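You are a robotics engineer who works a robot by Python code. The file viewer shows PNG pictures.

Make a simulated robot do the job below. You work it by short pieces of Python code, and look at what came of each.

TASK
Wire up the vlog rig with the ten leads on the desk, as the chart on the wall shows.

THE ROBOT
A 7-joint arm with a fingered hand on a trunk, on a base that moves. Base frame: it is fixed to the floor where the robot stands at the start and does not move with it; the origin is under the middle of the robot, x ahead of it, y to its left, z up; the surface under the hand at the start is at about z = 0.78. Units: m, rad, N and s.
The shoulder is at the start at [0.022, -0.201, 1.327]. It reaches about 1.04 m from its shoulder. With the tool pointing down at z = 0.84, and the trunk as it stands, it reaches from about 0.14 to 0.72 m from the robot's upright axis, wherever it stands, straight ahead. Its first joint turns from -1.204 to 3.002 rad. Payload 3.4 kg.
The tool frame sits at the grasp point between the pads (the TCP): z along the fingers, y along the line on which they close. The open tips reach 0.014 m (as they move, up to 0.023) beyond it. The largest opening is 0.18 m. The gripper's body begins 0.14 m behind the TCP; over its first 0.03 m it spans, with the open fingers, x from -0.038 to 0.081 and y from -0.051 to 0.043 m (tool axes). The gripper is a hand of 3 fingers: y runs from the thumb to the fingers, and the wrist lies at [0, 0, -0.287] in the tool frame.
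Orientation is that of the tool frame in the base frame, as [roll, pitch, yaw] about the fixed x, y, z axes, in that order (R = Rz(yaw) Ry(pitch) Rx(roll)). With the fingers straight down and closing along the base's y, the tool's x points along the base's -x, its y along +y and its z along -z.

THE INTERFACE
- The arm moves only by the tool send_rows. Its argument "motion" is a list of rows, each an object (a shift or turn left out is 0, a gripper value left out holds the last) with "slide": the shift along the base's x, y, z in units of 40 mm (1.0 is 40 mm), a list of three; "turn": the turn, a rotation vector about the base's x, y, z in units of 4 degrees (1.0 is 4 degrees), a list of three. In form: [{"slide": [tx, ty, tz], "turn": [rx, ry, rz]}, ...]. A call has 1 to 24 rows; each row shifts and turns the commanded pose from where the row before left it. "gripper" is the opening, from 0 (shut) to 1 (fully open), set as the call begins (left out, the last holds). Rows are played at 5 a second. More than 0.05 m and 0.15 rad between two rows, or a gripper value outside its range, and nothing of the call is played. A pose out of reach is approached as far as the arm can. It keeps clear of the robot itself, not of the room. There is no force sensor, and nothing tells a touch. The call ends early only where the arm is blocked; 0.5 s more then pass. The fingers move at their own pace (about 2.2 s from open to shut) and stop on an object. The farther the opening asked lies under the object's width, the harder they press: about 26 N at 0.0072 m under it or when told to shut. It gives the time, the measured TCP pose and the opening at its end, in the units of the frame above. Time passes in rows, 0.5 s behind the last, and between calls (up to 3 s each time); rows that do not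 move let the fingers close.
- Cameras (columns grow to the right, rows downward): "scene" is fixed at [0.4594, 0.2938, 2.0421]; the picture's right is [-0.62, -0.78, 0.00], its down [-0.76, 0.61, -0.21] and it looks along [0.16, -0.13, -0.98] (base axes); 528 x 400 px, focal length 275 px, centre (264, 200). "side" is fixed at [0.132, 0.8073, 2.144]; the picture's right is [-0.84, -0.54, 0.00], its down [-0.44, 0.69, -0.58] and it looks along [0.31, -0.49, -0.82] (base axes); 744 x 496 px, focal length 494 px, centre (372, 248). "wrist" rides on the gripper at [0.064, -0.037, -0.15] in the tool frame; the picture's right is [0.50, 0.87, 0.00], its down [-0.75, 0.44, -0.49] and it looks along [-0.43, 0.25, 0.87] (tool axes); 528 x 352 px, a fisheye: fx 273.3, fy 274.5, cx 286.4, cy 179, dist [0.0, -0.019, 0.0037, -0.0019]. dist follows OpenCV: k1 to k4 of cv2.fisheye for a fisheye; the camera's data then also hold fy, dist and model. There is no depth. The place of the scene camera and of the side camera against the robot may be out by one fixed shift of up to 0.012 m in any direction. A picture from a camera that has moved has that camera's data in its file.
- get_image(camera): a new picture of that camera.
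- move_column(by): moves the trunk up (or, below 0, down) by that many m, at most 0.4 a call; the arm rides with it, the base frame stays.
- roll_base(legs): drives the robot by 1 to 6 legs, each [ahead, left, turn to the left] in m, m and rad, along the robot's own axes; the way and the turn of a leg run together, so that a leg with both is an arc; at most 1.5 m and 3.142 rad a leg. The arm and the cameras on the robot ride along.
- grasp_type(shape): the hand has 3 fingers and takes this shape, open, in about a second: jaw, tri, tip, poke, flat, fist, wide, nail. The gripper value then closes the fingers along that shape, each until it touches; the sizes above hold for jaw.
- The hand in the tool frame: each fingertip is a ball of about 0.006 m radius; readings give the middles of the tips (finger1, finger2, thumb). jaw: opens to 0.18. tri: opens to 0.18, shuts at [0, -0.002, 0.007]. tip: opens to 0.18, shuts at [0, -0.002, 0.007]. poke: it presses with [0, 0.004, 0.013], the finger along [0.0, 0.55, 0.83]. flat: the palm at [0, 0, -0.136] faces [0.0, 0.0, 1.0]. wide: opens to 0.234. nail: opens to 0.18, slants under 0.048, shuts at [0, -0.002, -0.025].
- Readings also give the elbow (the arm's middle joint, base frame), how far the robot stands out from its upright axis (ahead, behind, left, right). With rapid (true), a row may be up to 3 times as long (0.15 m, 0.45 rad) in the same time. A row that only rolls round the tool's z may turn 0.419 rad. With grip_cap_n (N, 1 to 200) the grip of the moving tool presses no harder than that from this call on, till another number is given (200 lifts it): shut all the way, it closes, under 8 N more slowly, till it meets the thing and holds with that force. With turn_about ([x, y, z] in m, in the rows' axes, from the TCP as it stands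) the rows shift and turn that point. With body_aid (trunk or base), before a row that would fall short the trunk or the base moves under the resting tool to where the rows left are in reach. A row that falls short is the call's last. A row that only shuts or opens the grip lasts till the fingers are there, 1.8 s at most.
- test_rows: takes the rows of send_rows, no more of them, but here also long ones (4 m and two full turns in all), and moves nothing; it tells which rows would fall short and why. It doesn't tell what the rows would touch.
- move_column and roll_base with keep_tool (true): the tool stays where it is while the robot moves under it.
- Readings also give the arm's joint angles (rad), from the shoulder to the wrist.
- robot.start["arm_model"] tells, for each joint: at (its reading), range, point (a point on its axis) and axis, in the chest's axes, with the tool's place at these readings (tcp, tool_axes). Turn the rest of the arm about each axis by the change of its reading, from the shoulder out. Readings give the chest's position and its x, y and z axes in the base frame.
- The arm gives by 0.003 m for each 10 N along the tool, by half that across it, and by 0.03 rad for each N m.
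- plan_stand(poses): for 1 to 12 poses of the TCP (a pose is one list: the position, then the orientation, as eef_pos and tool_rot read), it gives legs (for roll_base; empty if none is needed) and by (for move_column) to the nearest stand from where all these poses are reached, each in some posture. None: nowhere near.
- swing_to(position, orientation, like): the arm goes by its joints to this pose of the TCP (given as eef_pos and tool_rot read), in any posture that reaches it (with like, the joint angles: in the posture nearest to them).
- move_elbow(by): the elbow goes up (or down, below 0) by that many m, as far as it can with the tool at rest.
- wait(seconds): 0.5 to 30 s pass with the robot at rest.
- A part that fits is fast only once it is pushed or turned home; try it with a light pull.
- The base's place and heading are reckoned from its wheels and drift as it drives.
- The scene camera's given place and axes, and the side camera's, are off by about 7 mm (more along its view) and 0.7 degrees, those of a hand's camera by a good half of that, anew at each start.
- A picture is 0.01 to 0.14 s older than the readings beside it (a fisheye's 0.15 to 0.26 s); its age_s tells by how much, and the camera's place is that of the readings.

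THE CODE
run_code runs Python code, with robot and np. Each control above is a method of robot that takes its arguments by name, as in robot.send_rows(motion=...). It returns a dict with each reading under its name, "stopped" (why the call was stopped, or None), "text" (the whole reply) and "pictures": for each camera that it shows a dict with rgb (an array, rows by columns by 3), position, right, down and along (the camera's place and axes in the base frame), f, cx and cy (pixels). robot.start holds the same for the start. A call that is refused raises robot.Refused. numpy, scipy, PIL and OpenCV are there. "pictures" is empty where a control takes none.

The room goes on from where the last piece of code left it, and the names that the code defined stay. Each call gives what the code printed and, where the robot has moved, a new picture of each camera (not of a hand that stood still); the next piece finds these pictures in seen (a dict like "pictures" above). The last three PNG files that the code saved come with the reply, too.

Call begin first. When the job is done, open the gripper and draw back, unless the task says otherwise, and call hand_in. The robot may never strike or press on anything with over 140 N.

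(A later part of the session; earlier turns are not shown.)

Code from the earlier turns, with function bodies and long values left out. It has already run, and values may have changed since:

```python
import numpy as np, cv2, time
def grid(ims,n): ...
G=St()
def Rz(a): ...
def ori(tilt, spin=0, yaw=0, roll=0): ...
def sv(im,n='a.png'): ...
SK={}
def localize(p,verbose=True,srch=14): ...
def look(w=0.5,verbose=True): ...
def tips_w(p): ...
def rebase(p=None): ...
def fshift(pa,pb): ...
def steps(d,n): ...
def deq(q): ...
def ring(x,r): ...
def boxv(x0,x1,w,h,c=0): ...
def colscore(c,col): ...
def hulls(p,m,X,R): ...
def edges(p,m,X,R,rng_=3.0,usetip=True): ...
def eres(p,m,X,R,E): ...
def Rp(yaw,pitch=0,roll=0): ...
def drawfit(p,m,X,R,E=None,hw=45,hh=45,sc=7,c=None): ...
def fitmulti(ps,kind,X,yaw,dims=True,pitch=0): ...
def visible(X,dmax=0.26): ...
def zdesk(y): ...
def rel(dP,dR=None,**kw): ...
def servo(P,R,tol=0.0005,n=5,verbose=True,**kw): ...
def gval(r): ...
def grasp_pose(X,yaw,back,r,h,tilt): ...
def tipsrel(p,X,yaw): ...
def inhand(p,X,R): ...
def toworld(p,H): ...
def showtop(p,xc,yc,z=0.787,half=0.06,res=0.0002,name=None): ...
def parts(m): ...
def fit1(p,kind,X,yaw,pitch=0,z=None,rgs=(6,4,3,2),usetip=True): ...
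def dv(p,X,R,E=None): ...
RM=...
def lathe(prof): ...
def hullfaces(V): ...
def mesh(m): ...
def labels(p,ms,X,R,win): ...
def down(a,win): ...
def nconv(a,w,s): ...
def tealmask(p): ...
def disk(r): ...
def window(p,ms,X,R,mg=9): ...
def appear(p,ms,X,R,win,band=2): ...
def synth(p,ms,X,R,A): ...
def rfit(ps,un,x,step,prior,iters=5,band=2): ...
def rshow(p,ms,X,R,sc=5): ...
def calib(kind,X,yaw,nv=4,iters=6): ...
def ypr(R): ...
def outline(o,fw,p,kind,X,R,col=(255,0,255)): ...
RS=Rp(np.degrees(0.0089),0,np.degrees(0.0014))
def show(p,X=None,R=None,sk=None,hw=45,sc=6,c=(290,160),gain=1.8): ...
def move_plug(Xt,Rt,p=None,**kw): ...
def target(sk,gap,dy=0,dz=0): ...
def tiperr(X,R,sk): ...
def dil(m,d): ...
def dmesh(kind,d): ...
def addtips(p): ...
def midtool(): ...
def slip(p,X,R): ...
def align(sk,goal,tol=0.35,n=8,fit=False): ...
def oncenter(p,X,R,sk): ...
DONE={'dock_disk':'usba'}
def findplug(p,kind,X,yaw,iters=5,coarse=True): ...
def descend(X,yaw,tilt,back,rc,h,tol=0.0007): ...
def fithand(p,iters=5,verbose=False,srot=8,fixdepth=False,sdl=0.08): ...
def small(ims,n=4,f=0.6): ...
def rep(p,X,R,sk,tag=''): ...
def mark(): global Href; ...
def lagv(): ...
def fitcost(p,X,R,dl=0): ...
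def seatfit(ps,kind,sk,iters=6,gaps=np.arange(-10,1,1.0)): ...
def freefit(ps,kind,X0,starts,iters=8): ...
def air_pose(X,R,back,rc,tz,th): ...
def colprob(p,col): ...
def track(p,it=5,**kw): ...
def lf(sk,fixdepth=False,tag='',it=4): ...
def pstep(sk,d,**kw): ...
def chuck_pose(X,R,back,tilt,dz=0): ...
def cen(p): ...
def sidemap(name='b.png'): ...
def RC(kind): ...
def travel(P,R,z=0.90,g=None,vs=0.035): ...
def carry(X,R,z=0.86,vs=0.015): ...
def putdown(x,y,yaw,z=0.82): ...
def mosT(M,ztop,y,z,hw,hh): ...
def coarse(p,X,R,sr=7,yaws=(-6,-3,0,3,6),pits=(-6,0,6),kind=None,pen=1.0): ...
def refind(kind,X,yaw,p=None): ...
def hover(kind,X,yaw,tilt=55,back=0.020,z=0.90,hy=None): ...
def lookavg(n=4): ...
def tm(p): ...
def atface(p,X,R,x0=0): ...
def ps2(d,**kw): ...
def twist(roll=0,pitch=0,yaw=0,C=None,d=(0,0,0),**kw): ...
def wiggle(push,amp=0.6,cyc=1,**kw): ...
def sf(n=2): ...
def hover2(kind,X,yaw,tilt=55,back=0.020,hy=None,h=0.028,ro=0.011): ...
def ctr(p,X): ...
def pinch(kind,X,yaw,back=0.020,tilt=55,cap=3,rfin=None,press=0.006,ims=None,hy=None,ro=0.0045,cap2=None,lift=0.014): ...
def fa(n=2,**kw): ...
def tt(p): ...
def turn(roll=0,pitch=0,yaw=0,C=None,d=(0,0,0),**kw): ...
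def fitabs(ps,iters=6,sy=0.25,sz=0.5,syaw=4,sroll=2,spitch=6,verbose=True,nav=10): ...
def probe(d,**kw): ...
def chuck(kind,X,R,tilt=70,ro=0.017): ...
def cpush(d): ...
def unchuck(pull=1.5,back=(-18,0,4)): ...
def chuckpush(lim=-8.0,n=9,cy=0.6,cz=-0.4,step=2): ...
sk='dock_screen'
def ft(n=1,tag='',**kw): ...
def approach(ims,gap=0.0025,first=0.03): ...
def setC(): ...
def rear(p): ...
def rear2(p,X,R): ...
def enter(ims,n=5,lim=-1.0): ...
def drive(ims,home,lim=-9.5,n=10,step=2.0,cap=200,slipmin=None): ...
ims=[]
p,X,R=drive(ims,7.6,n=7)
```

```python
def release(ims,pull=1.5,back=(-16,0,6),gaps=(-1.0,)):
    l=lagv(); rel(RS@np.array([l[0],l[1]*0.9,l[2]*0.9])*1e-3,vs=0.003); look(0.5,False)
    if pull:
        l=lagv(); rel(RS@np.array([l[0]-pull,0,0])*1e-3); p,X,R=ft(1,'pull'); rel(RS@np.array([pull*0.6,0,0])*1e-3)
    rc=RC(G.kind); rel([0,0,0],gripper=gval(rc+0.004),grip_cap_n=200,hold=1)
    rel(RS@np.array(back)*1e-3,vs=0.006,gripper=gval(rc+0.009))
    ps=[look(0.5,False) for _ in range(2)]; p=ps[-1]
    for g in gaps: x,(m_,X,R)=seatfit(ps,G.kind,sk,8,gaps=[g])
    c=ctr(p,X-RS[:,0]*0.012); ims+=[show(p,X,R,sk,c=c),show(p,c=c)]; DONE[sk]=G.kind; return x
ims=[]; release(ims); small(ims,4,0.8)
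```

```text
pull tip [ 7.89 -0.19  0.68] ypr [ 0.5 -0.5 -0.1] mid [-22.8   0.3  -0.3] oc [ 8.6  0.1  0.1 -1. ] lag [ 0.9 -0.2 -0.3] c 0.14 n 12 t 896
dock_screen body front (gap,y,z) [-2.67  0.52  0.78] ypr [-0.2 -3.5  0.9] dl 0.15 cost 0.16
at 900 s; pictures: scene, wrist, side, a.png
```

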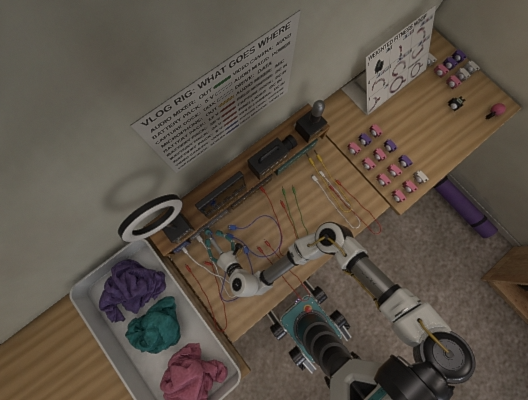

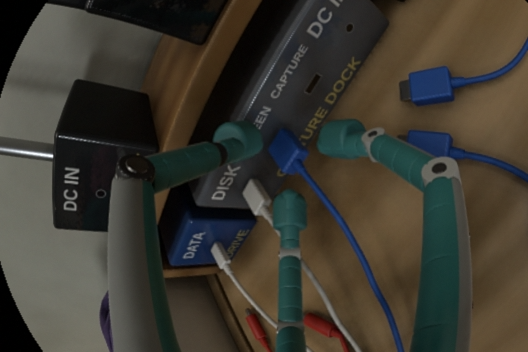

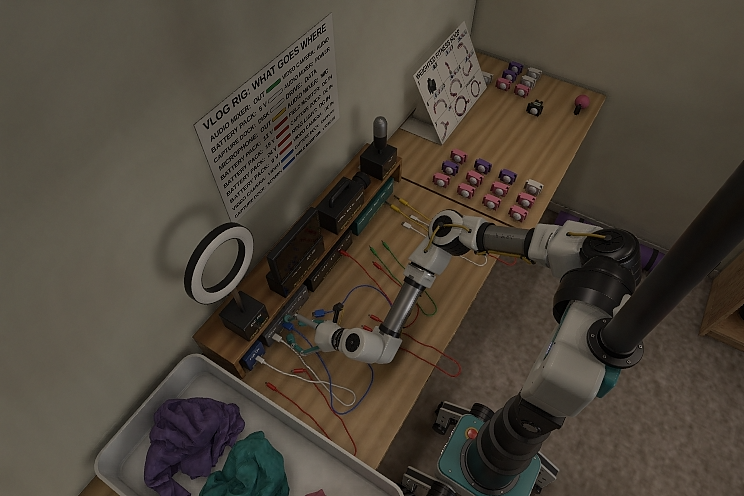

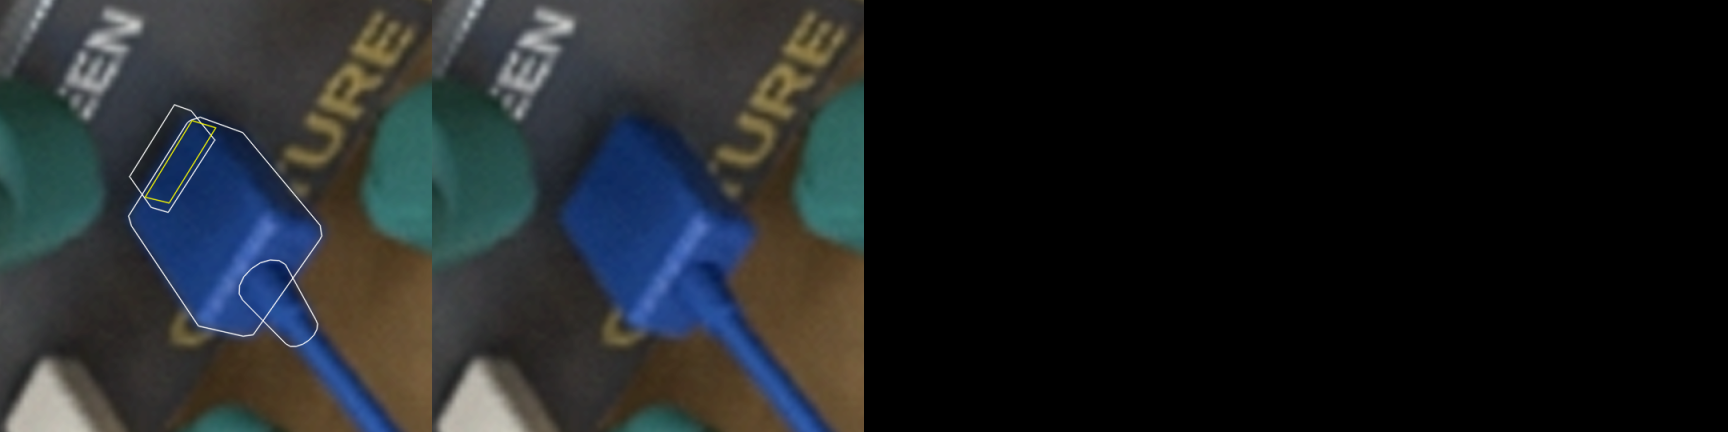

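```python
ps=[G.p]
rel([-0.01,0,0.03],vs=0.015); ps.append(look(0.5,False))
rel([0,0.035,0.0],vs=0.015); ps.append(look(0.5,False))
turn(pitch=-20,d=(-10,10,20),vs=0.015,vr=0.06); ps.append(look(0.5,False))
print([p['nlm'] for p in ps])
ims=[]
for q in ps: x,(m_,X,R)=seatfit([q],'hdmi',sk,8,gaps=[-1.0])
x,(m_,X,R)=seatfit(ps,'hdmi',sk,8,gaps=[-1.0])
for q in ps: ims.append(show(q,X,R,sk,c=ctr(q,X-RS[:,0]*0.012),hw=40))
seatfit(ps[1:],'usba','dock_disk',8,gaps=[-1.0]); G.kind='hdmi'
small(ims,4,0.8)
```

```text
[15, 15, 14, 14]
dock_screen body front (gap,y,z) [-2.25  0.54  0.36] ypr [-0.6 -3.4  0.4] dl 0.17 cost 0.15
dock_screen body front (gap,y,z) [-2.18  0.52  0.22] ypr [-0.7 -3.2  0.2] dl 0.21 cost 0.11
dock_screen body front (gap,y,z) [-2.15  0.31  0.12] ypr [-0.2 -3.2 -0.6] dl 0.21 cost 0.12
dock_screen body front (gap,y,z) [-2.29  0.15  0.07] ypr [-0.8 -3.8 -1.7] dl 0.19 cost 0.12
dock_screen body front (gap,y,z) [-2.61  0.47  0.61] ypr [-0.3 -3.6  0. ] dl 0.18 cost 0.13
dock_disk body front (gap,y,z) [ 0.    0.52 -0.32] ypr [ 1.6 -2.2  1. ] dl 0.12 cost 0.16
at 905 s; pictures: scene, wrist, side, a.png
```

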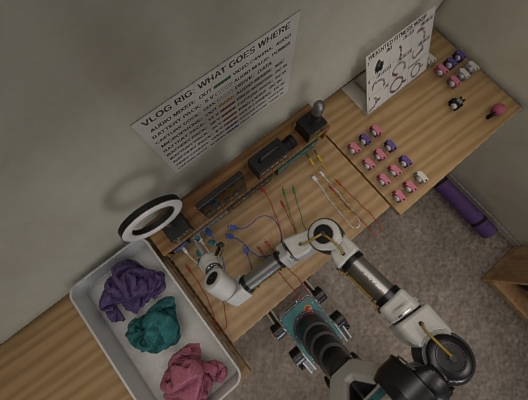

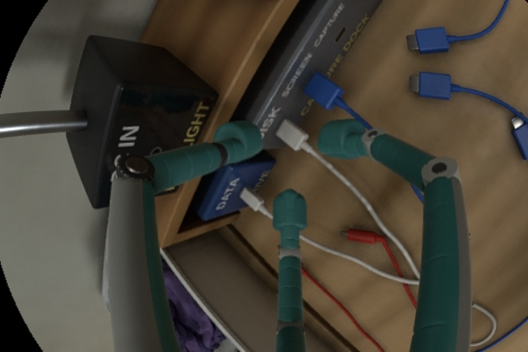

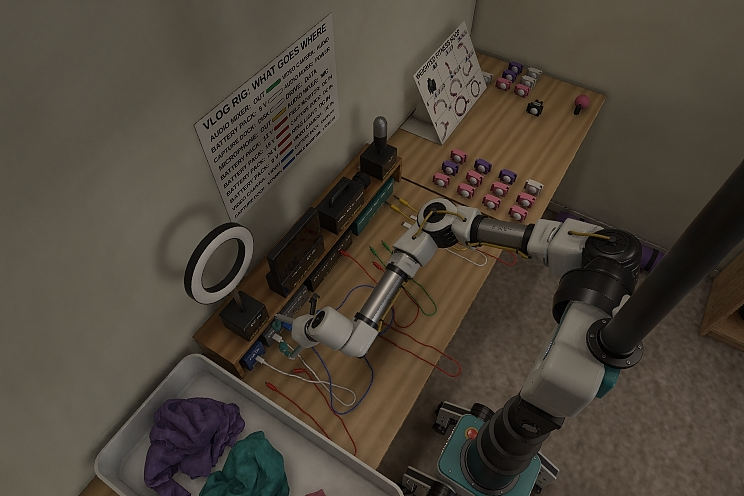

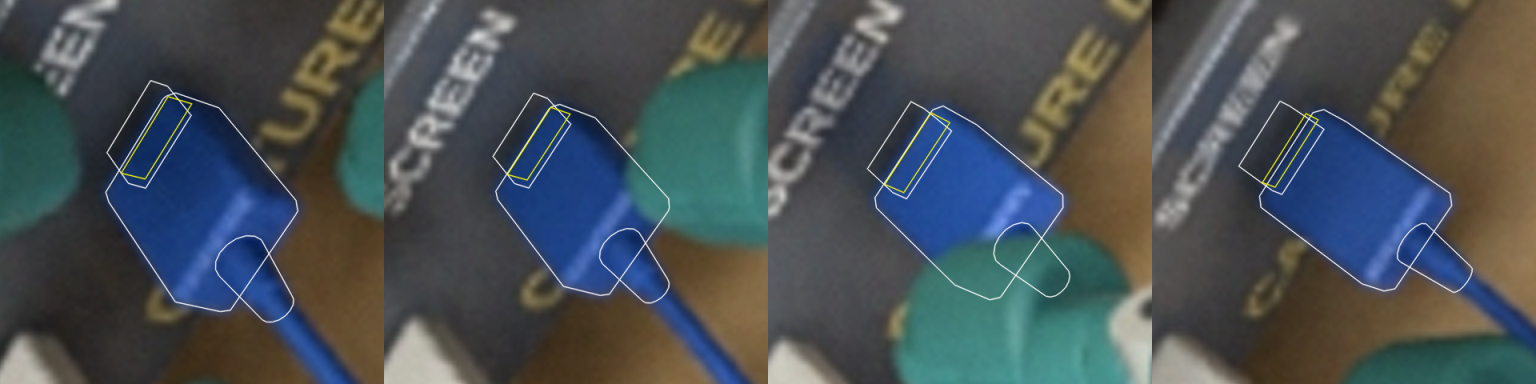

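```python
ps0=ps
travel([0.635,0.315,0.845],ori(62,90,50),z=0.88,g=gval(0.03)); ps=[look(0.5,False) for _ in range(2)]; q=ps[-1]; print(q['position'],q['nlm'],q['sd'])
x,(m_,X,R)=seatfit(ps,'hdmi',sk,8,gaps=[-1.0]); c=ctr(q,X-RS[:,0]*0.012)
ims=[show(q,X,R,sk,c=c,hw=36,sc=8,gain=2.2),show(q,c=c,hw=36,sc=8,gain=2.2)]
x,(m_,X,R)=seatfit(ps+ps0[1:],'hdmi',sk,8,gaps=[-1.0])
seatfit(ps,'usba','dock_disk',8,gaps=[-1.0]); G.kind='hdmi'
small(ims,2,1.0)
```

```text
[0.6107 0.1858 0.9486] 17 [0.084  0.0649 0.107 ]
dock_screen body front (gap,y,z) [-2.54  0.36  0.64] ypr [-0.2 -4.1  4.8] dl -0.05 cost 0.19
dock_screen body front (gap,y,z) [-2.61  0.45  0.64] ypr [-0.3 -3.7 -0.2] dl 0.15 cost 0.14
dock_disk body front (gap,y,z) [-0.76  0.21  0.46] ypr [-0.3  2.6 -0.1] dl 0.25 cost 0.24
at 911 s; pictures: scene, wrist, side, a.png
```

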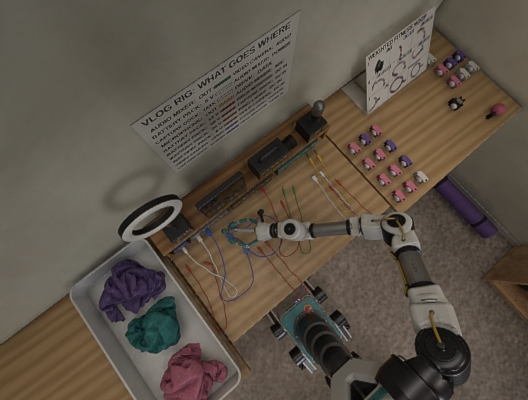

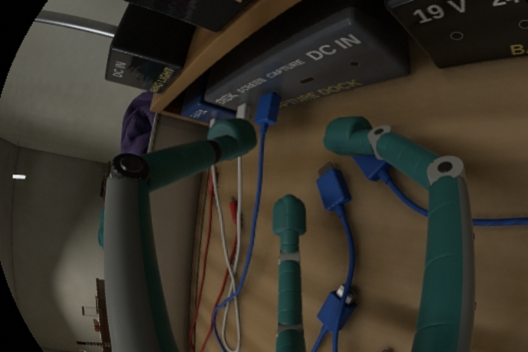

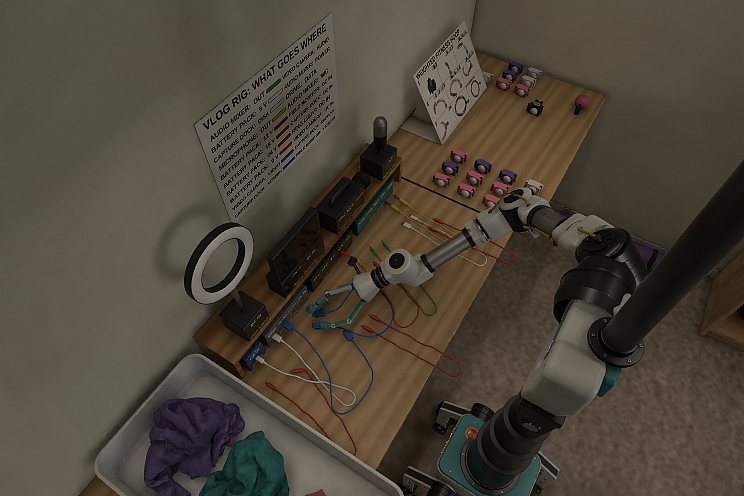

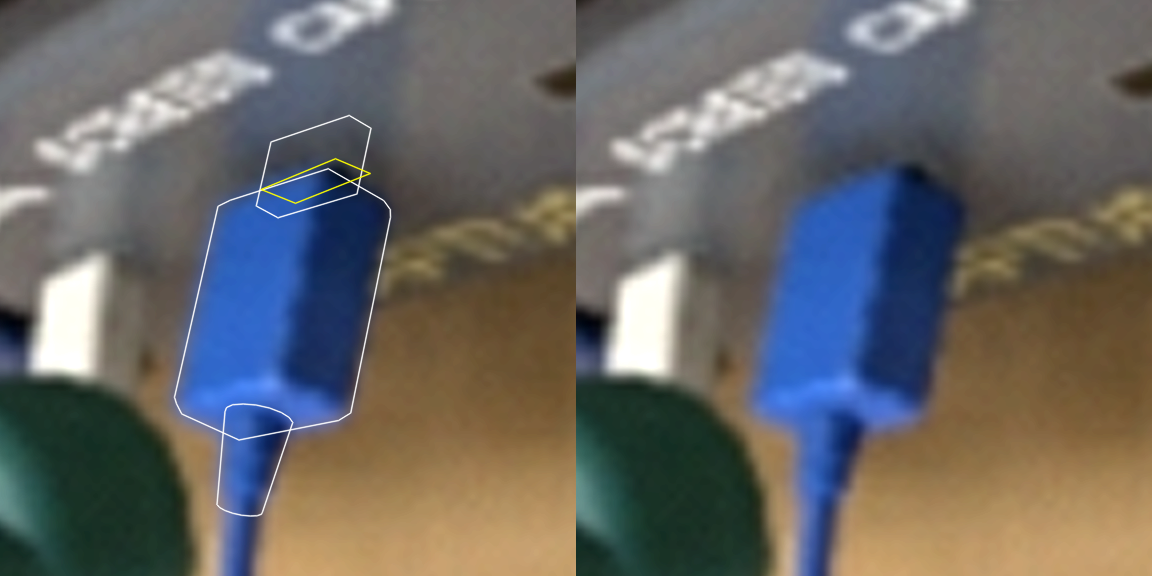

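```python
x,(m_,X,R)=seatfit(ps+ps0[1:],'hdmi',sk,8,gaps=[-2.5]); Xs,Rs=X,R
P,Rt=chuck_pose(X,RS,0.0276+0.0075,70,0.001)
travel(P+[-0.012,0,0.03],Rt,z=0.87,g=gval(0.02)); look(0.5,False)
p=chuck('hdmi',X+[0,0,0.001],RS,ro=0.02); ims=[show(p,Xs,Rs,sk,c=(280,145))]
p=chuckpush(-9.5,cz=-0.3)
ims.append(show(p,Xs,Rs,sk,c=(280,145))); small(ims,4,0.8)
```

```text
dock_screen body front (gap,y,z) [-2.64  0.45  0.66] ypr [-0.3 -3.7 -0.2] dl 0.15 cost 0.14
chuck cen [-37.7   2.2   1.5] w 0.0016
[ 2.  -0.8 -0.8] cen [-37.6   1.7   1.3] lag [-1.7  0.5  1. ] w 0.0016
[ 2.  -0.8 -0.8] cen [-37.4   1.6   0.2] lag [-3.4  1.4  0.9] w 0.0022
[ 2.  -0.7 -0.4] cen [-37.    1.5   0.3] lag [-5.1  2.   1.3] w 0.0023
[ 2.  -0.6 -0.4] cen [-34.8   0.7   0.1] lag [-5.   2.   1.7] w 0.0025
[ 2.  -0.1 -0.2] cen [-34.6   0.7   0.1] lag [-6.9  2.1  2. ] w 0.0025
[ 2.  -0.1 -0.3] cen [-34.9   0.7  -0. ] lag [-8.8  2.2  2.2] w 0.0025
[ 2.  -0.  -0.2] cen [-35.1   1.2  -0.6] lag [-10.5   2.4   2.5] w 0.0031
at 932 s; pictures: scene, wrist, side, a.png
```

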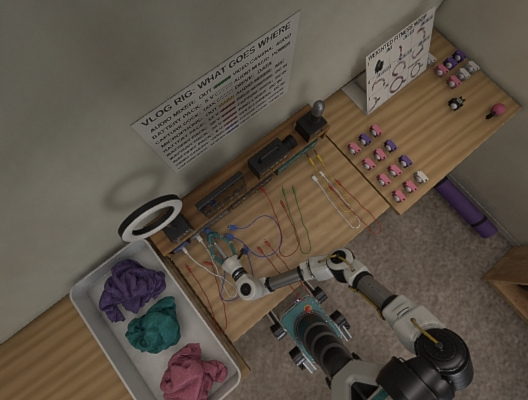

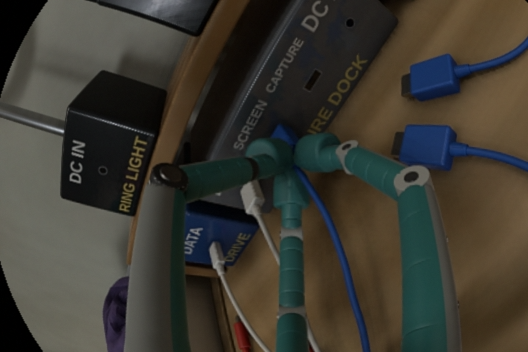

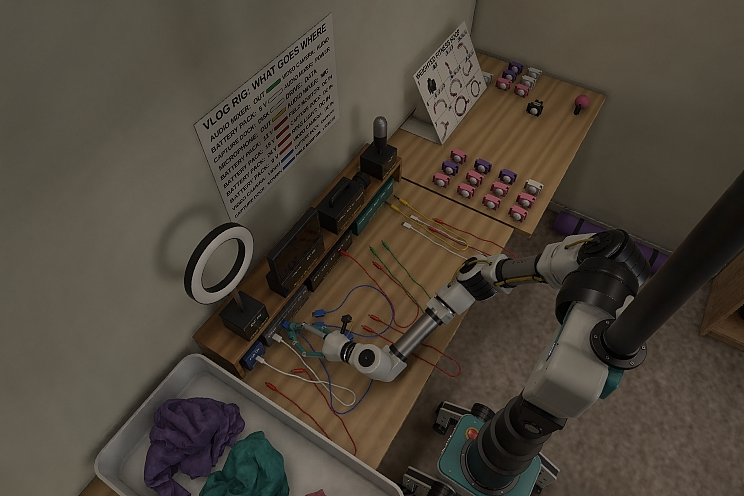

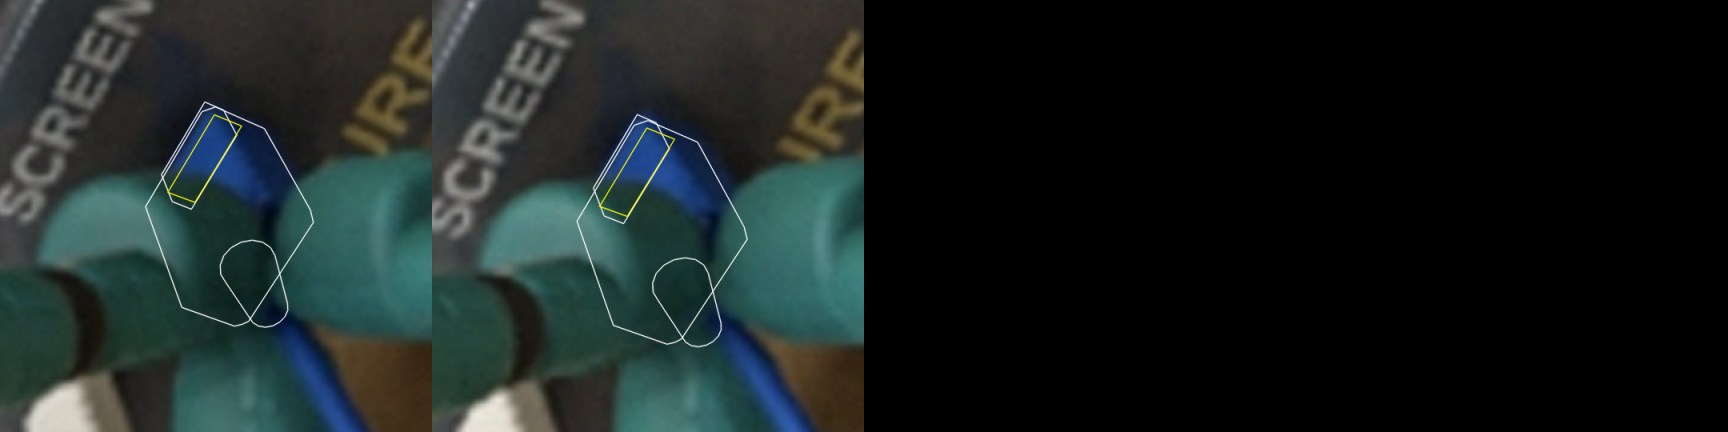

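```python
def measure(kind,sk_,ims=None,g0=-0.5,moves=((-8,0,22),(0,30,0))):
    ps=[look(0.5,False)]
    for d in moves: rel(RS@np.array(d)*1e-3,vs=0.015); ps.append(look(0.5,False))
    x,(m_,X,R)=seatfit(ps,kind,sk_,8,gaps=[g0])
    if ims is not None:
        for q in (ps[0],ps[-1]): ims.append(show(q,X,R,sk_,c=ctr(q,X-RS[:,0]*0.012),hw=40))
    return x
unchuck(pull=0,back=(-8,0,8)); ims=[]; measure('hdmi',sk,ims); small(ims,4,0.8)
```

```text
[-10.5   2.1   2.2] cen [-35.    1.3   1.1] lag [-1.   0.6  0.8] w 0.0019
dock_screen body front (gap,y,z) [-0.58  0.53  0.25] ypr [-0.  -0.4  0.4] dl 0.19 cost 0.16
at 940 s; pictures: scene, wrist, side, a.png
```

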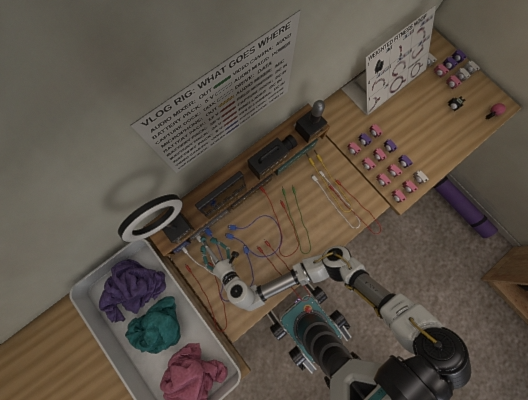

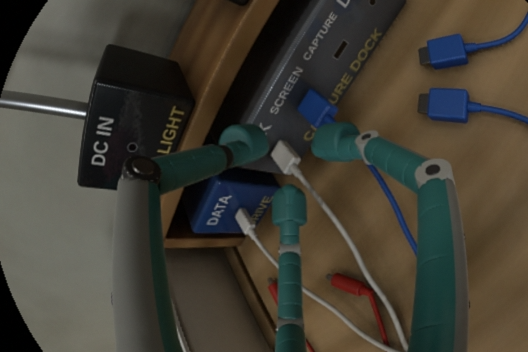

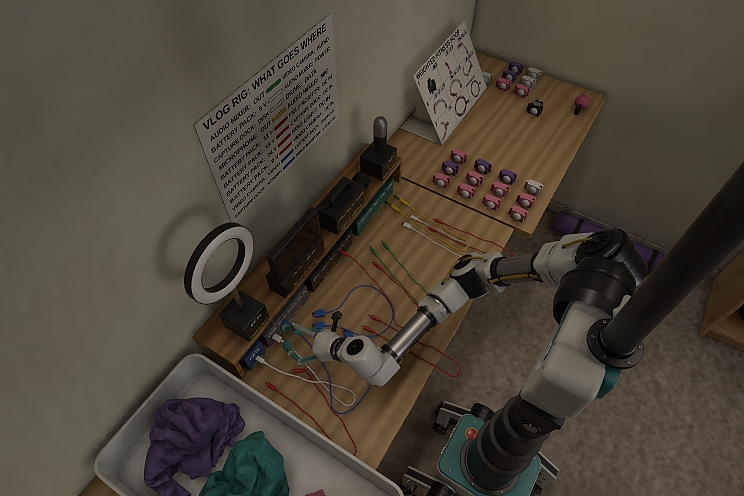

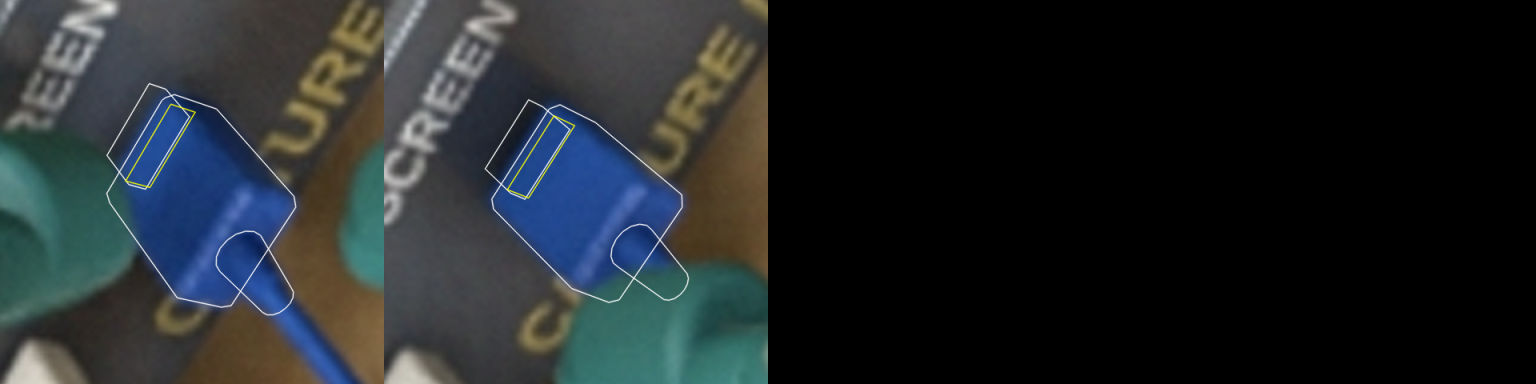

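```python
sk='drv_data'; G.kind='usbc'; X=SK[sk]-RS[:,0]*0.0013
P,Rt=chuck_pose(X,RS,0.0234+0.0075,70,0.0); Rt=Rz(4)@Rt
p=G.p; rel([0,0,0.01]); rel(P+[-0.02,-0.002,0.035]-look(0.5,False)['Pt'],Rt@G.p['Rt'].T,vs=0.02,vr=0.05,gripper=gval(0.024)); ps=[look(0.5,False)]
rel([0,0.02,-0.008]); ps.append(look(0.5,False)); rel([0.003,-0.02,-0.012]); ps.append(look(0.5,False))
x,(m_,Xs,Rs)=seatfit(ps,'usbc',sk,8,gaps=[-1.0]); ims=[show(ps[-1],Xs,Rs,sk,c=(280,145))]
p=chuck('usbc',X,RS,ro=0.017)
p=chuckpush(-10.5,n=10,cy=0.5,cz=-0.2)
ims.append(show(p,Xs,Rs,sk,c=(280,145))); small(ims,4,0.8)
```

```text
drv_data body front (gap,y,z) [-0.96  0.18  0.12] ypr [1.2 3.  0.3] dl 0.18 cost 0.23
chuck cen [-33.1  -0.2  -1.4] w 0.0006
[2.  0.5 0.8] cen [-32.6   1.4  -1.5] lag [-1.4  1.  -1. ] w 0.0005
[ 2.  -0.7  0.8] cen [-32.1   2.   -1.6] lag [-2.8  2.3 -1.6] w 0.0008
[ 2.  -0.8  0.8] cen [-32.    2.   -0.9] lag [-4.3  3.  -2. ] w 0.0008
[ 2.  -0.8  0.5] cen [-31.4   0.8  -0.8] lag [-5.5  2.6 -2. ] w 0.0011
[ 2.  -0.2  0.4] cen [-30.9   0.3  -1.1] lag [-6.9  2.5 -2.1] w 0.0017
[2.  0.1 0.6] cen [-30.1   0.7  -1.1] lag [-7.8  2.7 -2.2] w 0.0021
[ 2.  -0.1  0.6] cen [-30.   -0.   -1.2] lag [-9.4  2.7 -2.7] w 0.0022
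[2.  0.4 0.7] cen [-29.    0.1  -0.8] lag [-10.1   2.5  -2.3] w 0.0027
[2.  0.3 0.4] cen [-28.8   0.2  -2. ] lag [-11.3   2.3  -2.6] w 0.003
at 963 s; pictures: scene, wrist, side, a.png
```

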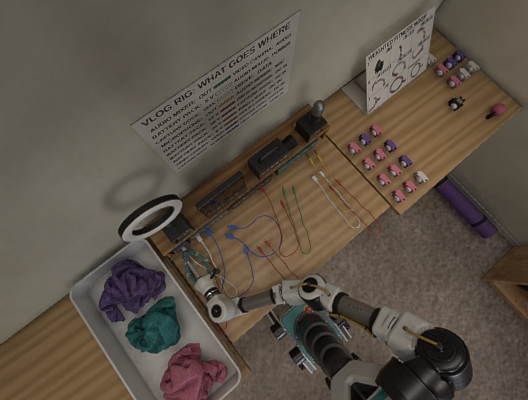

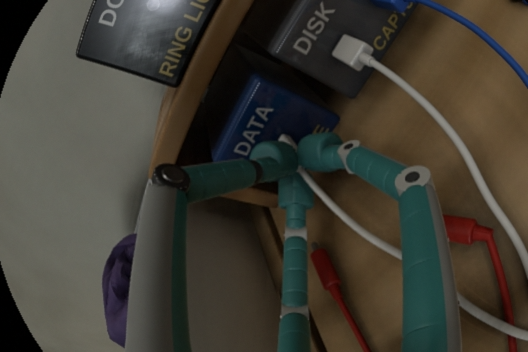

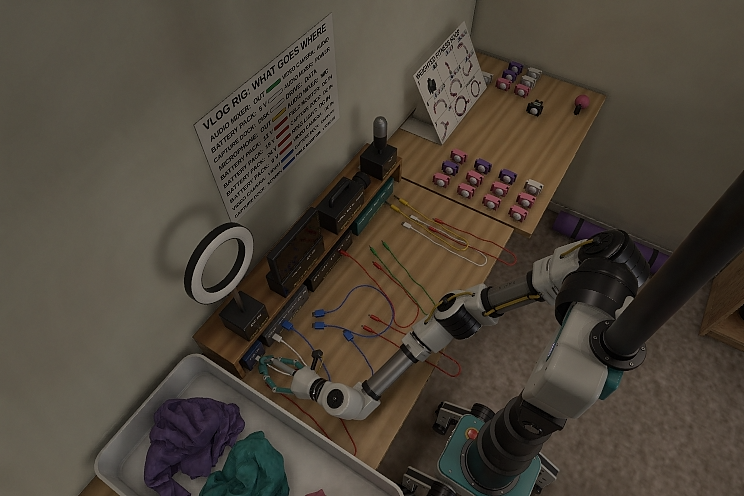

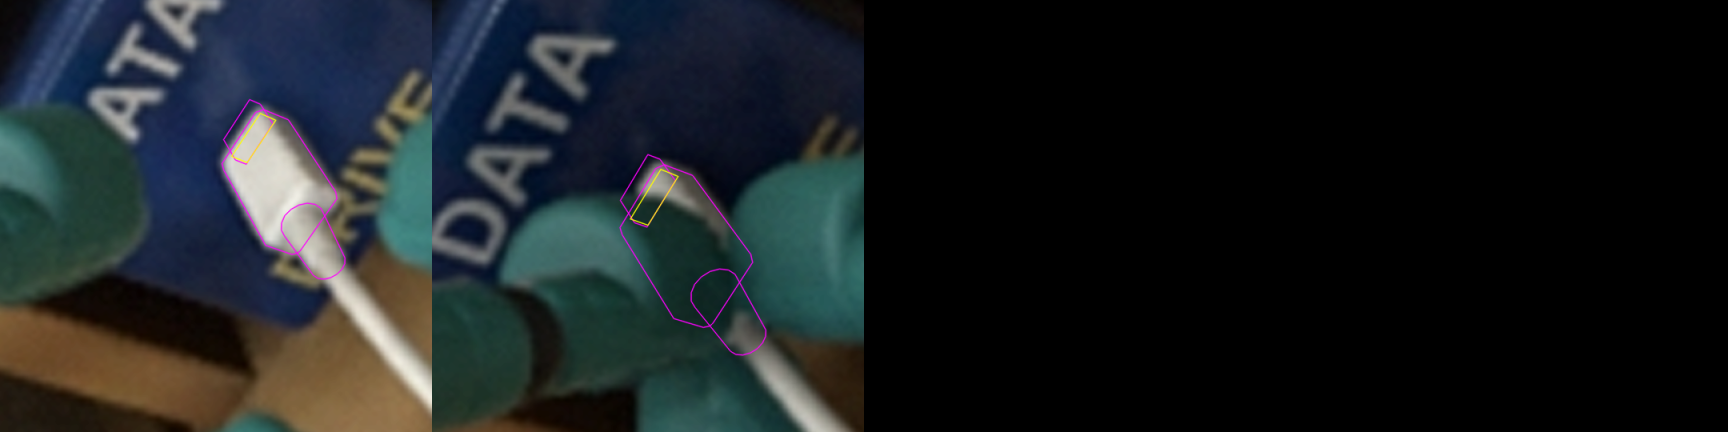

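```python
unchuck(pull=0,back=(-8,0,8)); ims=[]; measure('usbc',sk,ims,moves=((-8,0,18),(0,22,0))); small(ims,4,0.8)
print(np.round(G.r['joint_angles'] if 'joint_angles' in G.r else list(G.r.keys()),2) if 'joint_angles' in G.r else list(G.r.keys()))
```

```text
[-11.3   2.   -2.4] cen [-30.2   0.5  -1.5] lag [-2.1  0.5 -1.4] w 0.0015
drv_data body front (gap,y,z) [-0.86  0.12  0.59] ypr [ 1.4 -1.   0.5] dl 0.14 cost 0.22
['stopped', 'text', 't', 'eef_pos', 'tool_rot', 'width', 'shape', 'fingertips', 'joint angles', 'elbow', 'trunk travel left (down, up)', 'robot x, y, heading', 'stands out', 'chest position', 'chest axes', 'pictures']
at 972 s; pictures: scene, wrist, side, a.png
```

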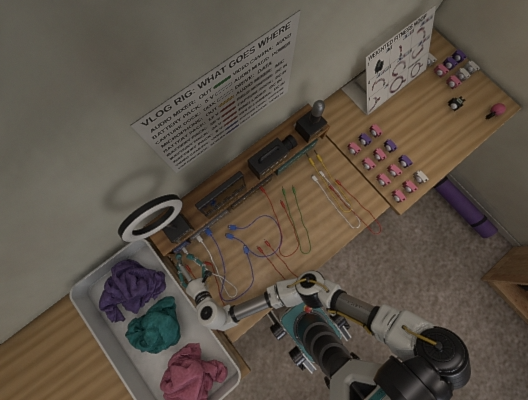

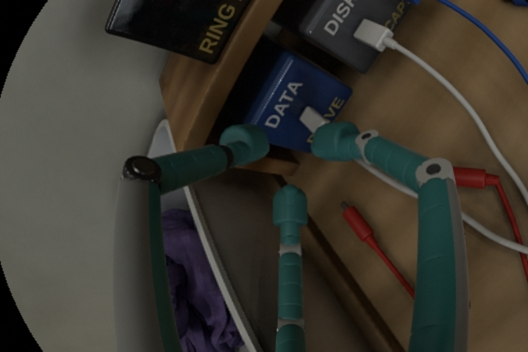

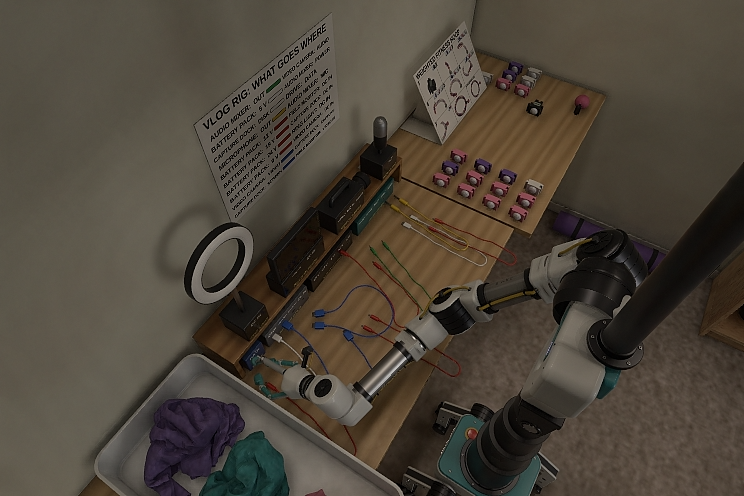

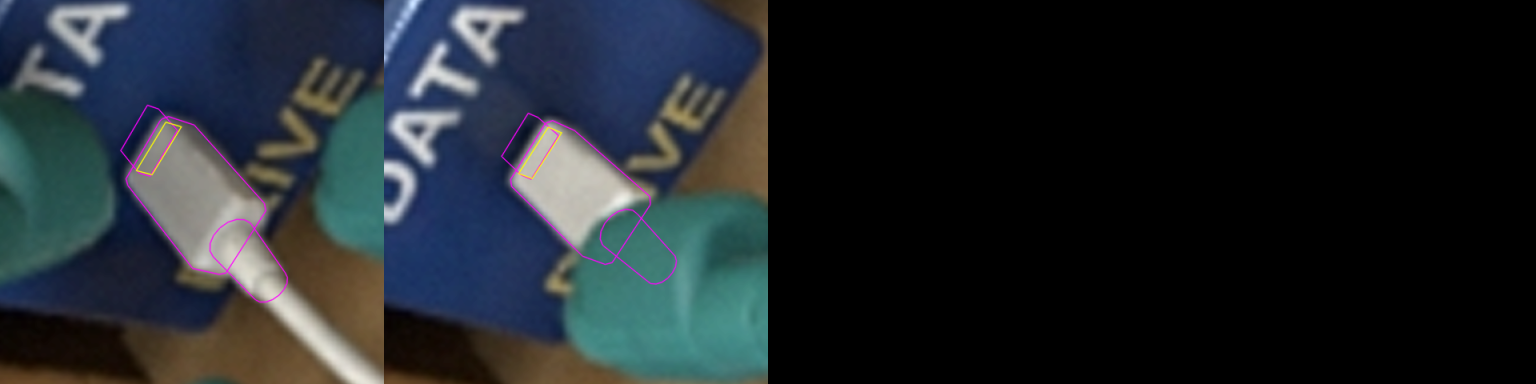

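```python
print(G.r['elbow'],G.r['joint angles'])
sk='dock_cap'
X,yaw=hover('hdmi',[0.639,0.334],32,back=0.0235,z=0.885); p=G.p
print(G.r['elbow'])
c=ctr(p,X-Rp(yaw)[:,0]*0.012); sv(grid([cv2.resize(show(p,X,Rp(yaw),c=c),(600,600)),showtop(p,0.58,0.30,half=0.12,res=0.0004)],2))
```

```text
[0.2736, 0.2083, 1.0511] [0.749, -0.213, -1.534, 1.014, -0.291, -1.222, -1.518]
found [638.  333.5 787.2] 32.5 cost 0.15 nlm 19
[0.2345, -0.101, 1.0675]
at 977 s; pictures: scene, wrist, side, a.png
```

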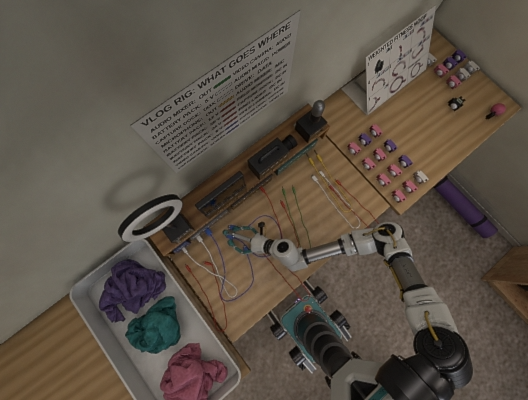

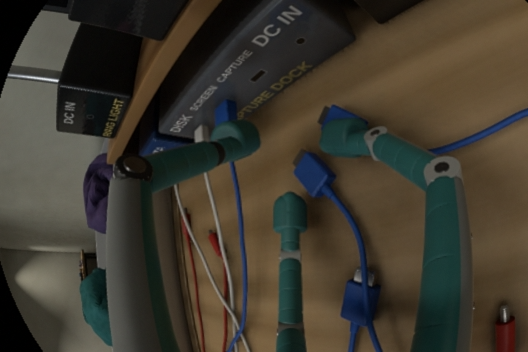

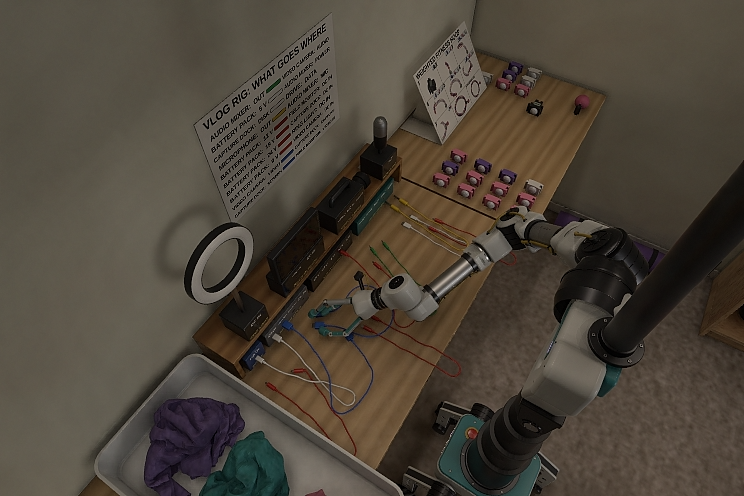

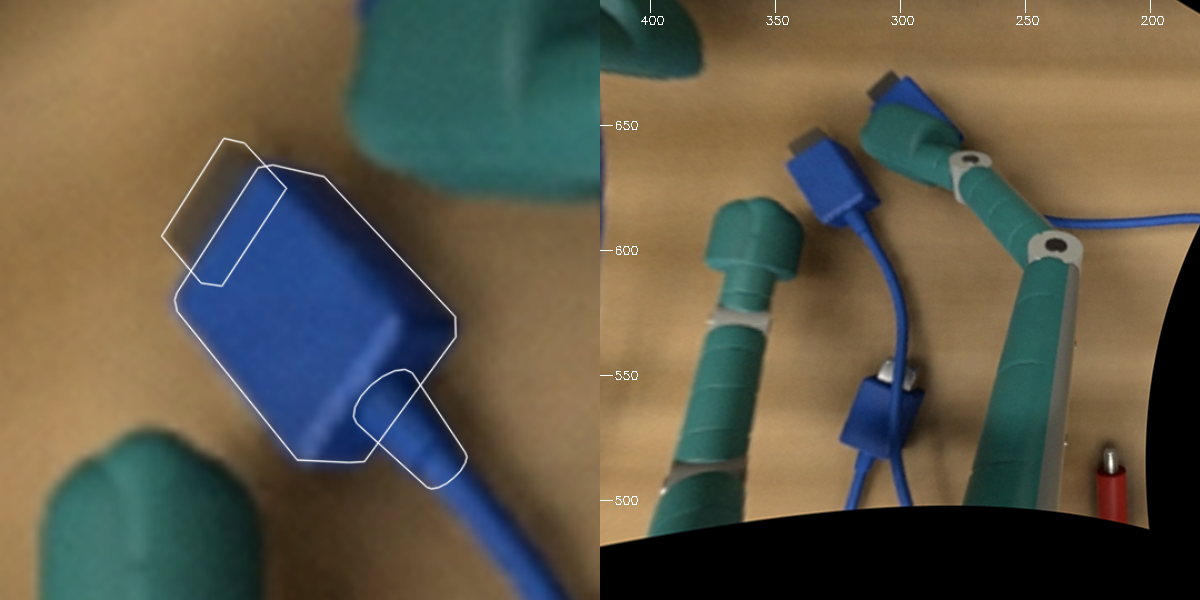

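```python
def grab(kind,X,yaw,back,ims,hy=None,press=0.005,ro=0.004,under=0.0032,tz=0.0):
    Xh,Rh=pinch(kind,X,yaw,back=back,rfin=RC(kind)-0.0012,cap=3,ims=ims,press=press,lift=0.005,ro=ro,hy=hy)
    if under:
        rel([0,0,0],gripper=gval(RC(kind)-under),grip_cap_n=3,hold=1); G.ft=[[],[],[]]
    G.tz=tz; G.ty=0.7
    p,X,R=lf(sk); print(tt(p),G.r['width']); ims.append(show(p,X,R)); return p,X,R
ims=[]
p,X,R=grab('hdmi',X,yaw,0.0235,ims,tz=-0.3)
small(ims,4,0.7)
```

```text
down [[-24.7, -18.4, 2.2], [-23.4, 18.3, 1.7], [-6.0, 1.0, 28.6]]
shut 0.0199 [[-24.3, -14.9, 0.7], [-24.0, 16.2, -1.7], [-10.9, 0.8, 19.9]] [1.33 0.71 0.  ] -0.8 lag [-0.7  0.3  0.9]
lifted h=8.7 tip [-66.13 256.17 -26.4 ] ypr [32.8 -2.9  0.8] mid [-23.9   0.5  -0.4] dl 0.04 cost 0.17 nlm 18 t 990
 tip [-64.9    0.96 -24.4 ] ypr [31.2 -1.4  1.2] mid [-23.4   0.7  -0.4] dl 0.03 cost 0.23 nlm 18 t 991
[[14.4, 7.2, 7.8], [-15.2, 6.0, 6.7], [-0.0, -11.8, 5.6]] 0.0189
at 991 s; pictures: scene, wrist, side, a.png
```

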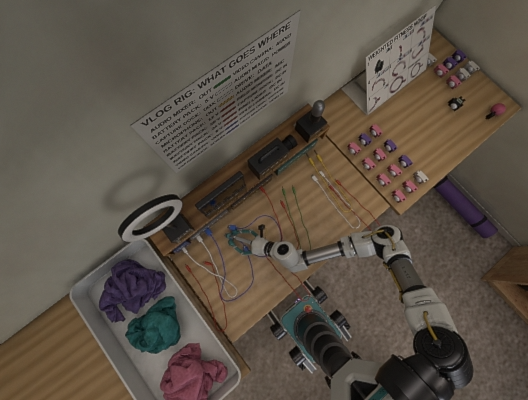

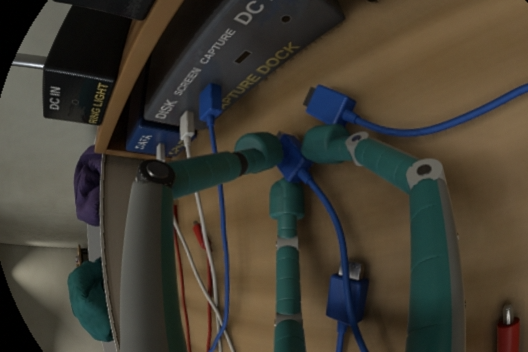

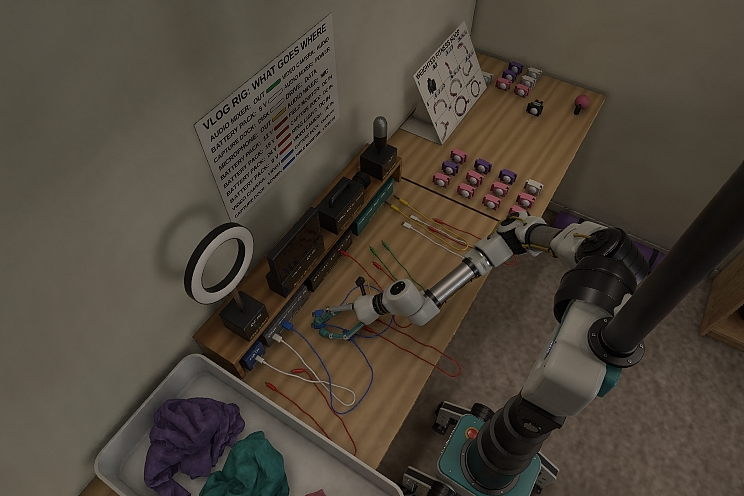

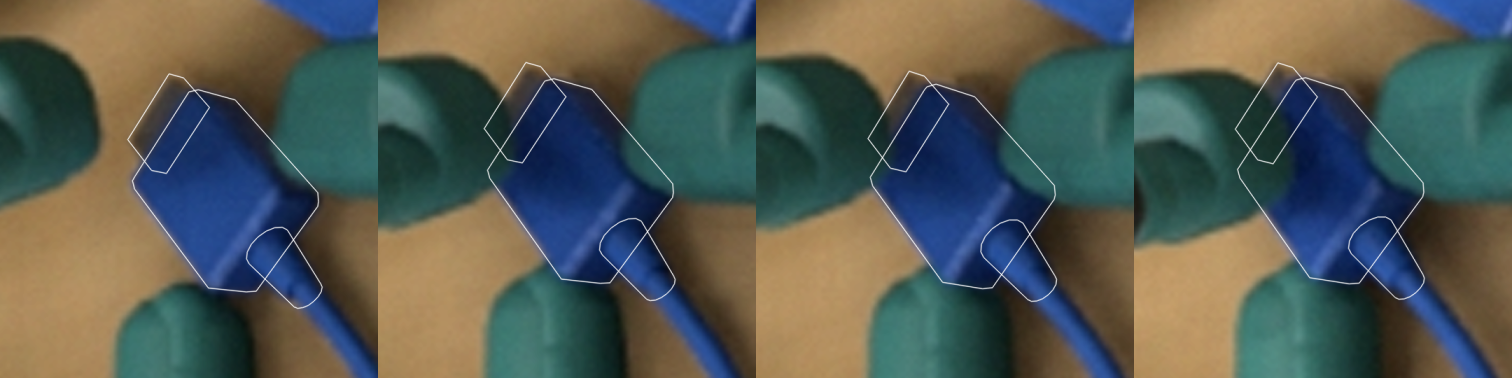

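```python
ims=[]
rel([0,0,0],grip_cap_n=200,hold=2); p,X,R=lf(sk); print(tt(p),G.r['width']); ims.append(show(p,X,R))
p,X,R=lf(sk); print(tt(p),G.r['width']); ims.append(show(p,X,R))
small(ims,4,0.7)
```

```text
tip [-65.21   0.6  -26.92] ypr [32.1 -2.1  0.5] mid [-23.2   1.1   0.3] dl 0.11 cost 0.24 nlm 18 t 993
[[15.9, 9.4, 8.9], [-15.6, 9.2, 7.8], [-0.1, -13.8, 6.9]] 0.0157
 tip [-65.     1.19 -27.34] ypr [32.4 -3.7  2.1] mid [-23.6   0.5   0.1] dl 0.02 cost 0.17 nlm 18 t 993
[[16.5, 6.6, 8.2], [-14.7, 7.4, 7.4], [-0.1, -13.8, 6.9]] 0.0164
at 993 s; pictures: scene, wrist, side, a.png
```

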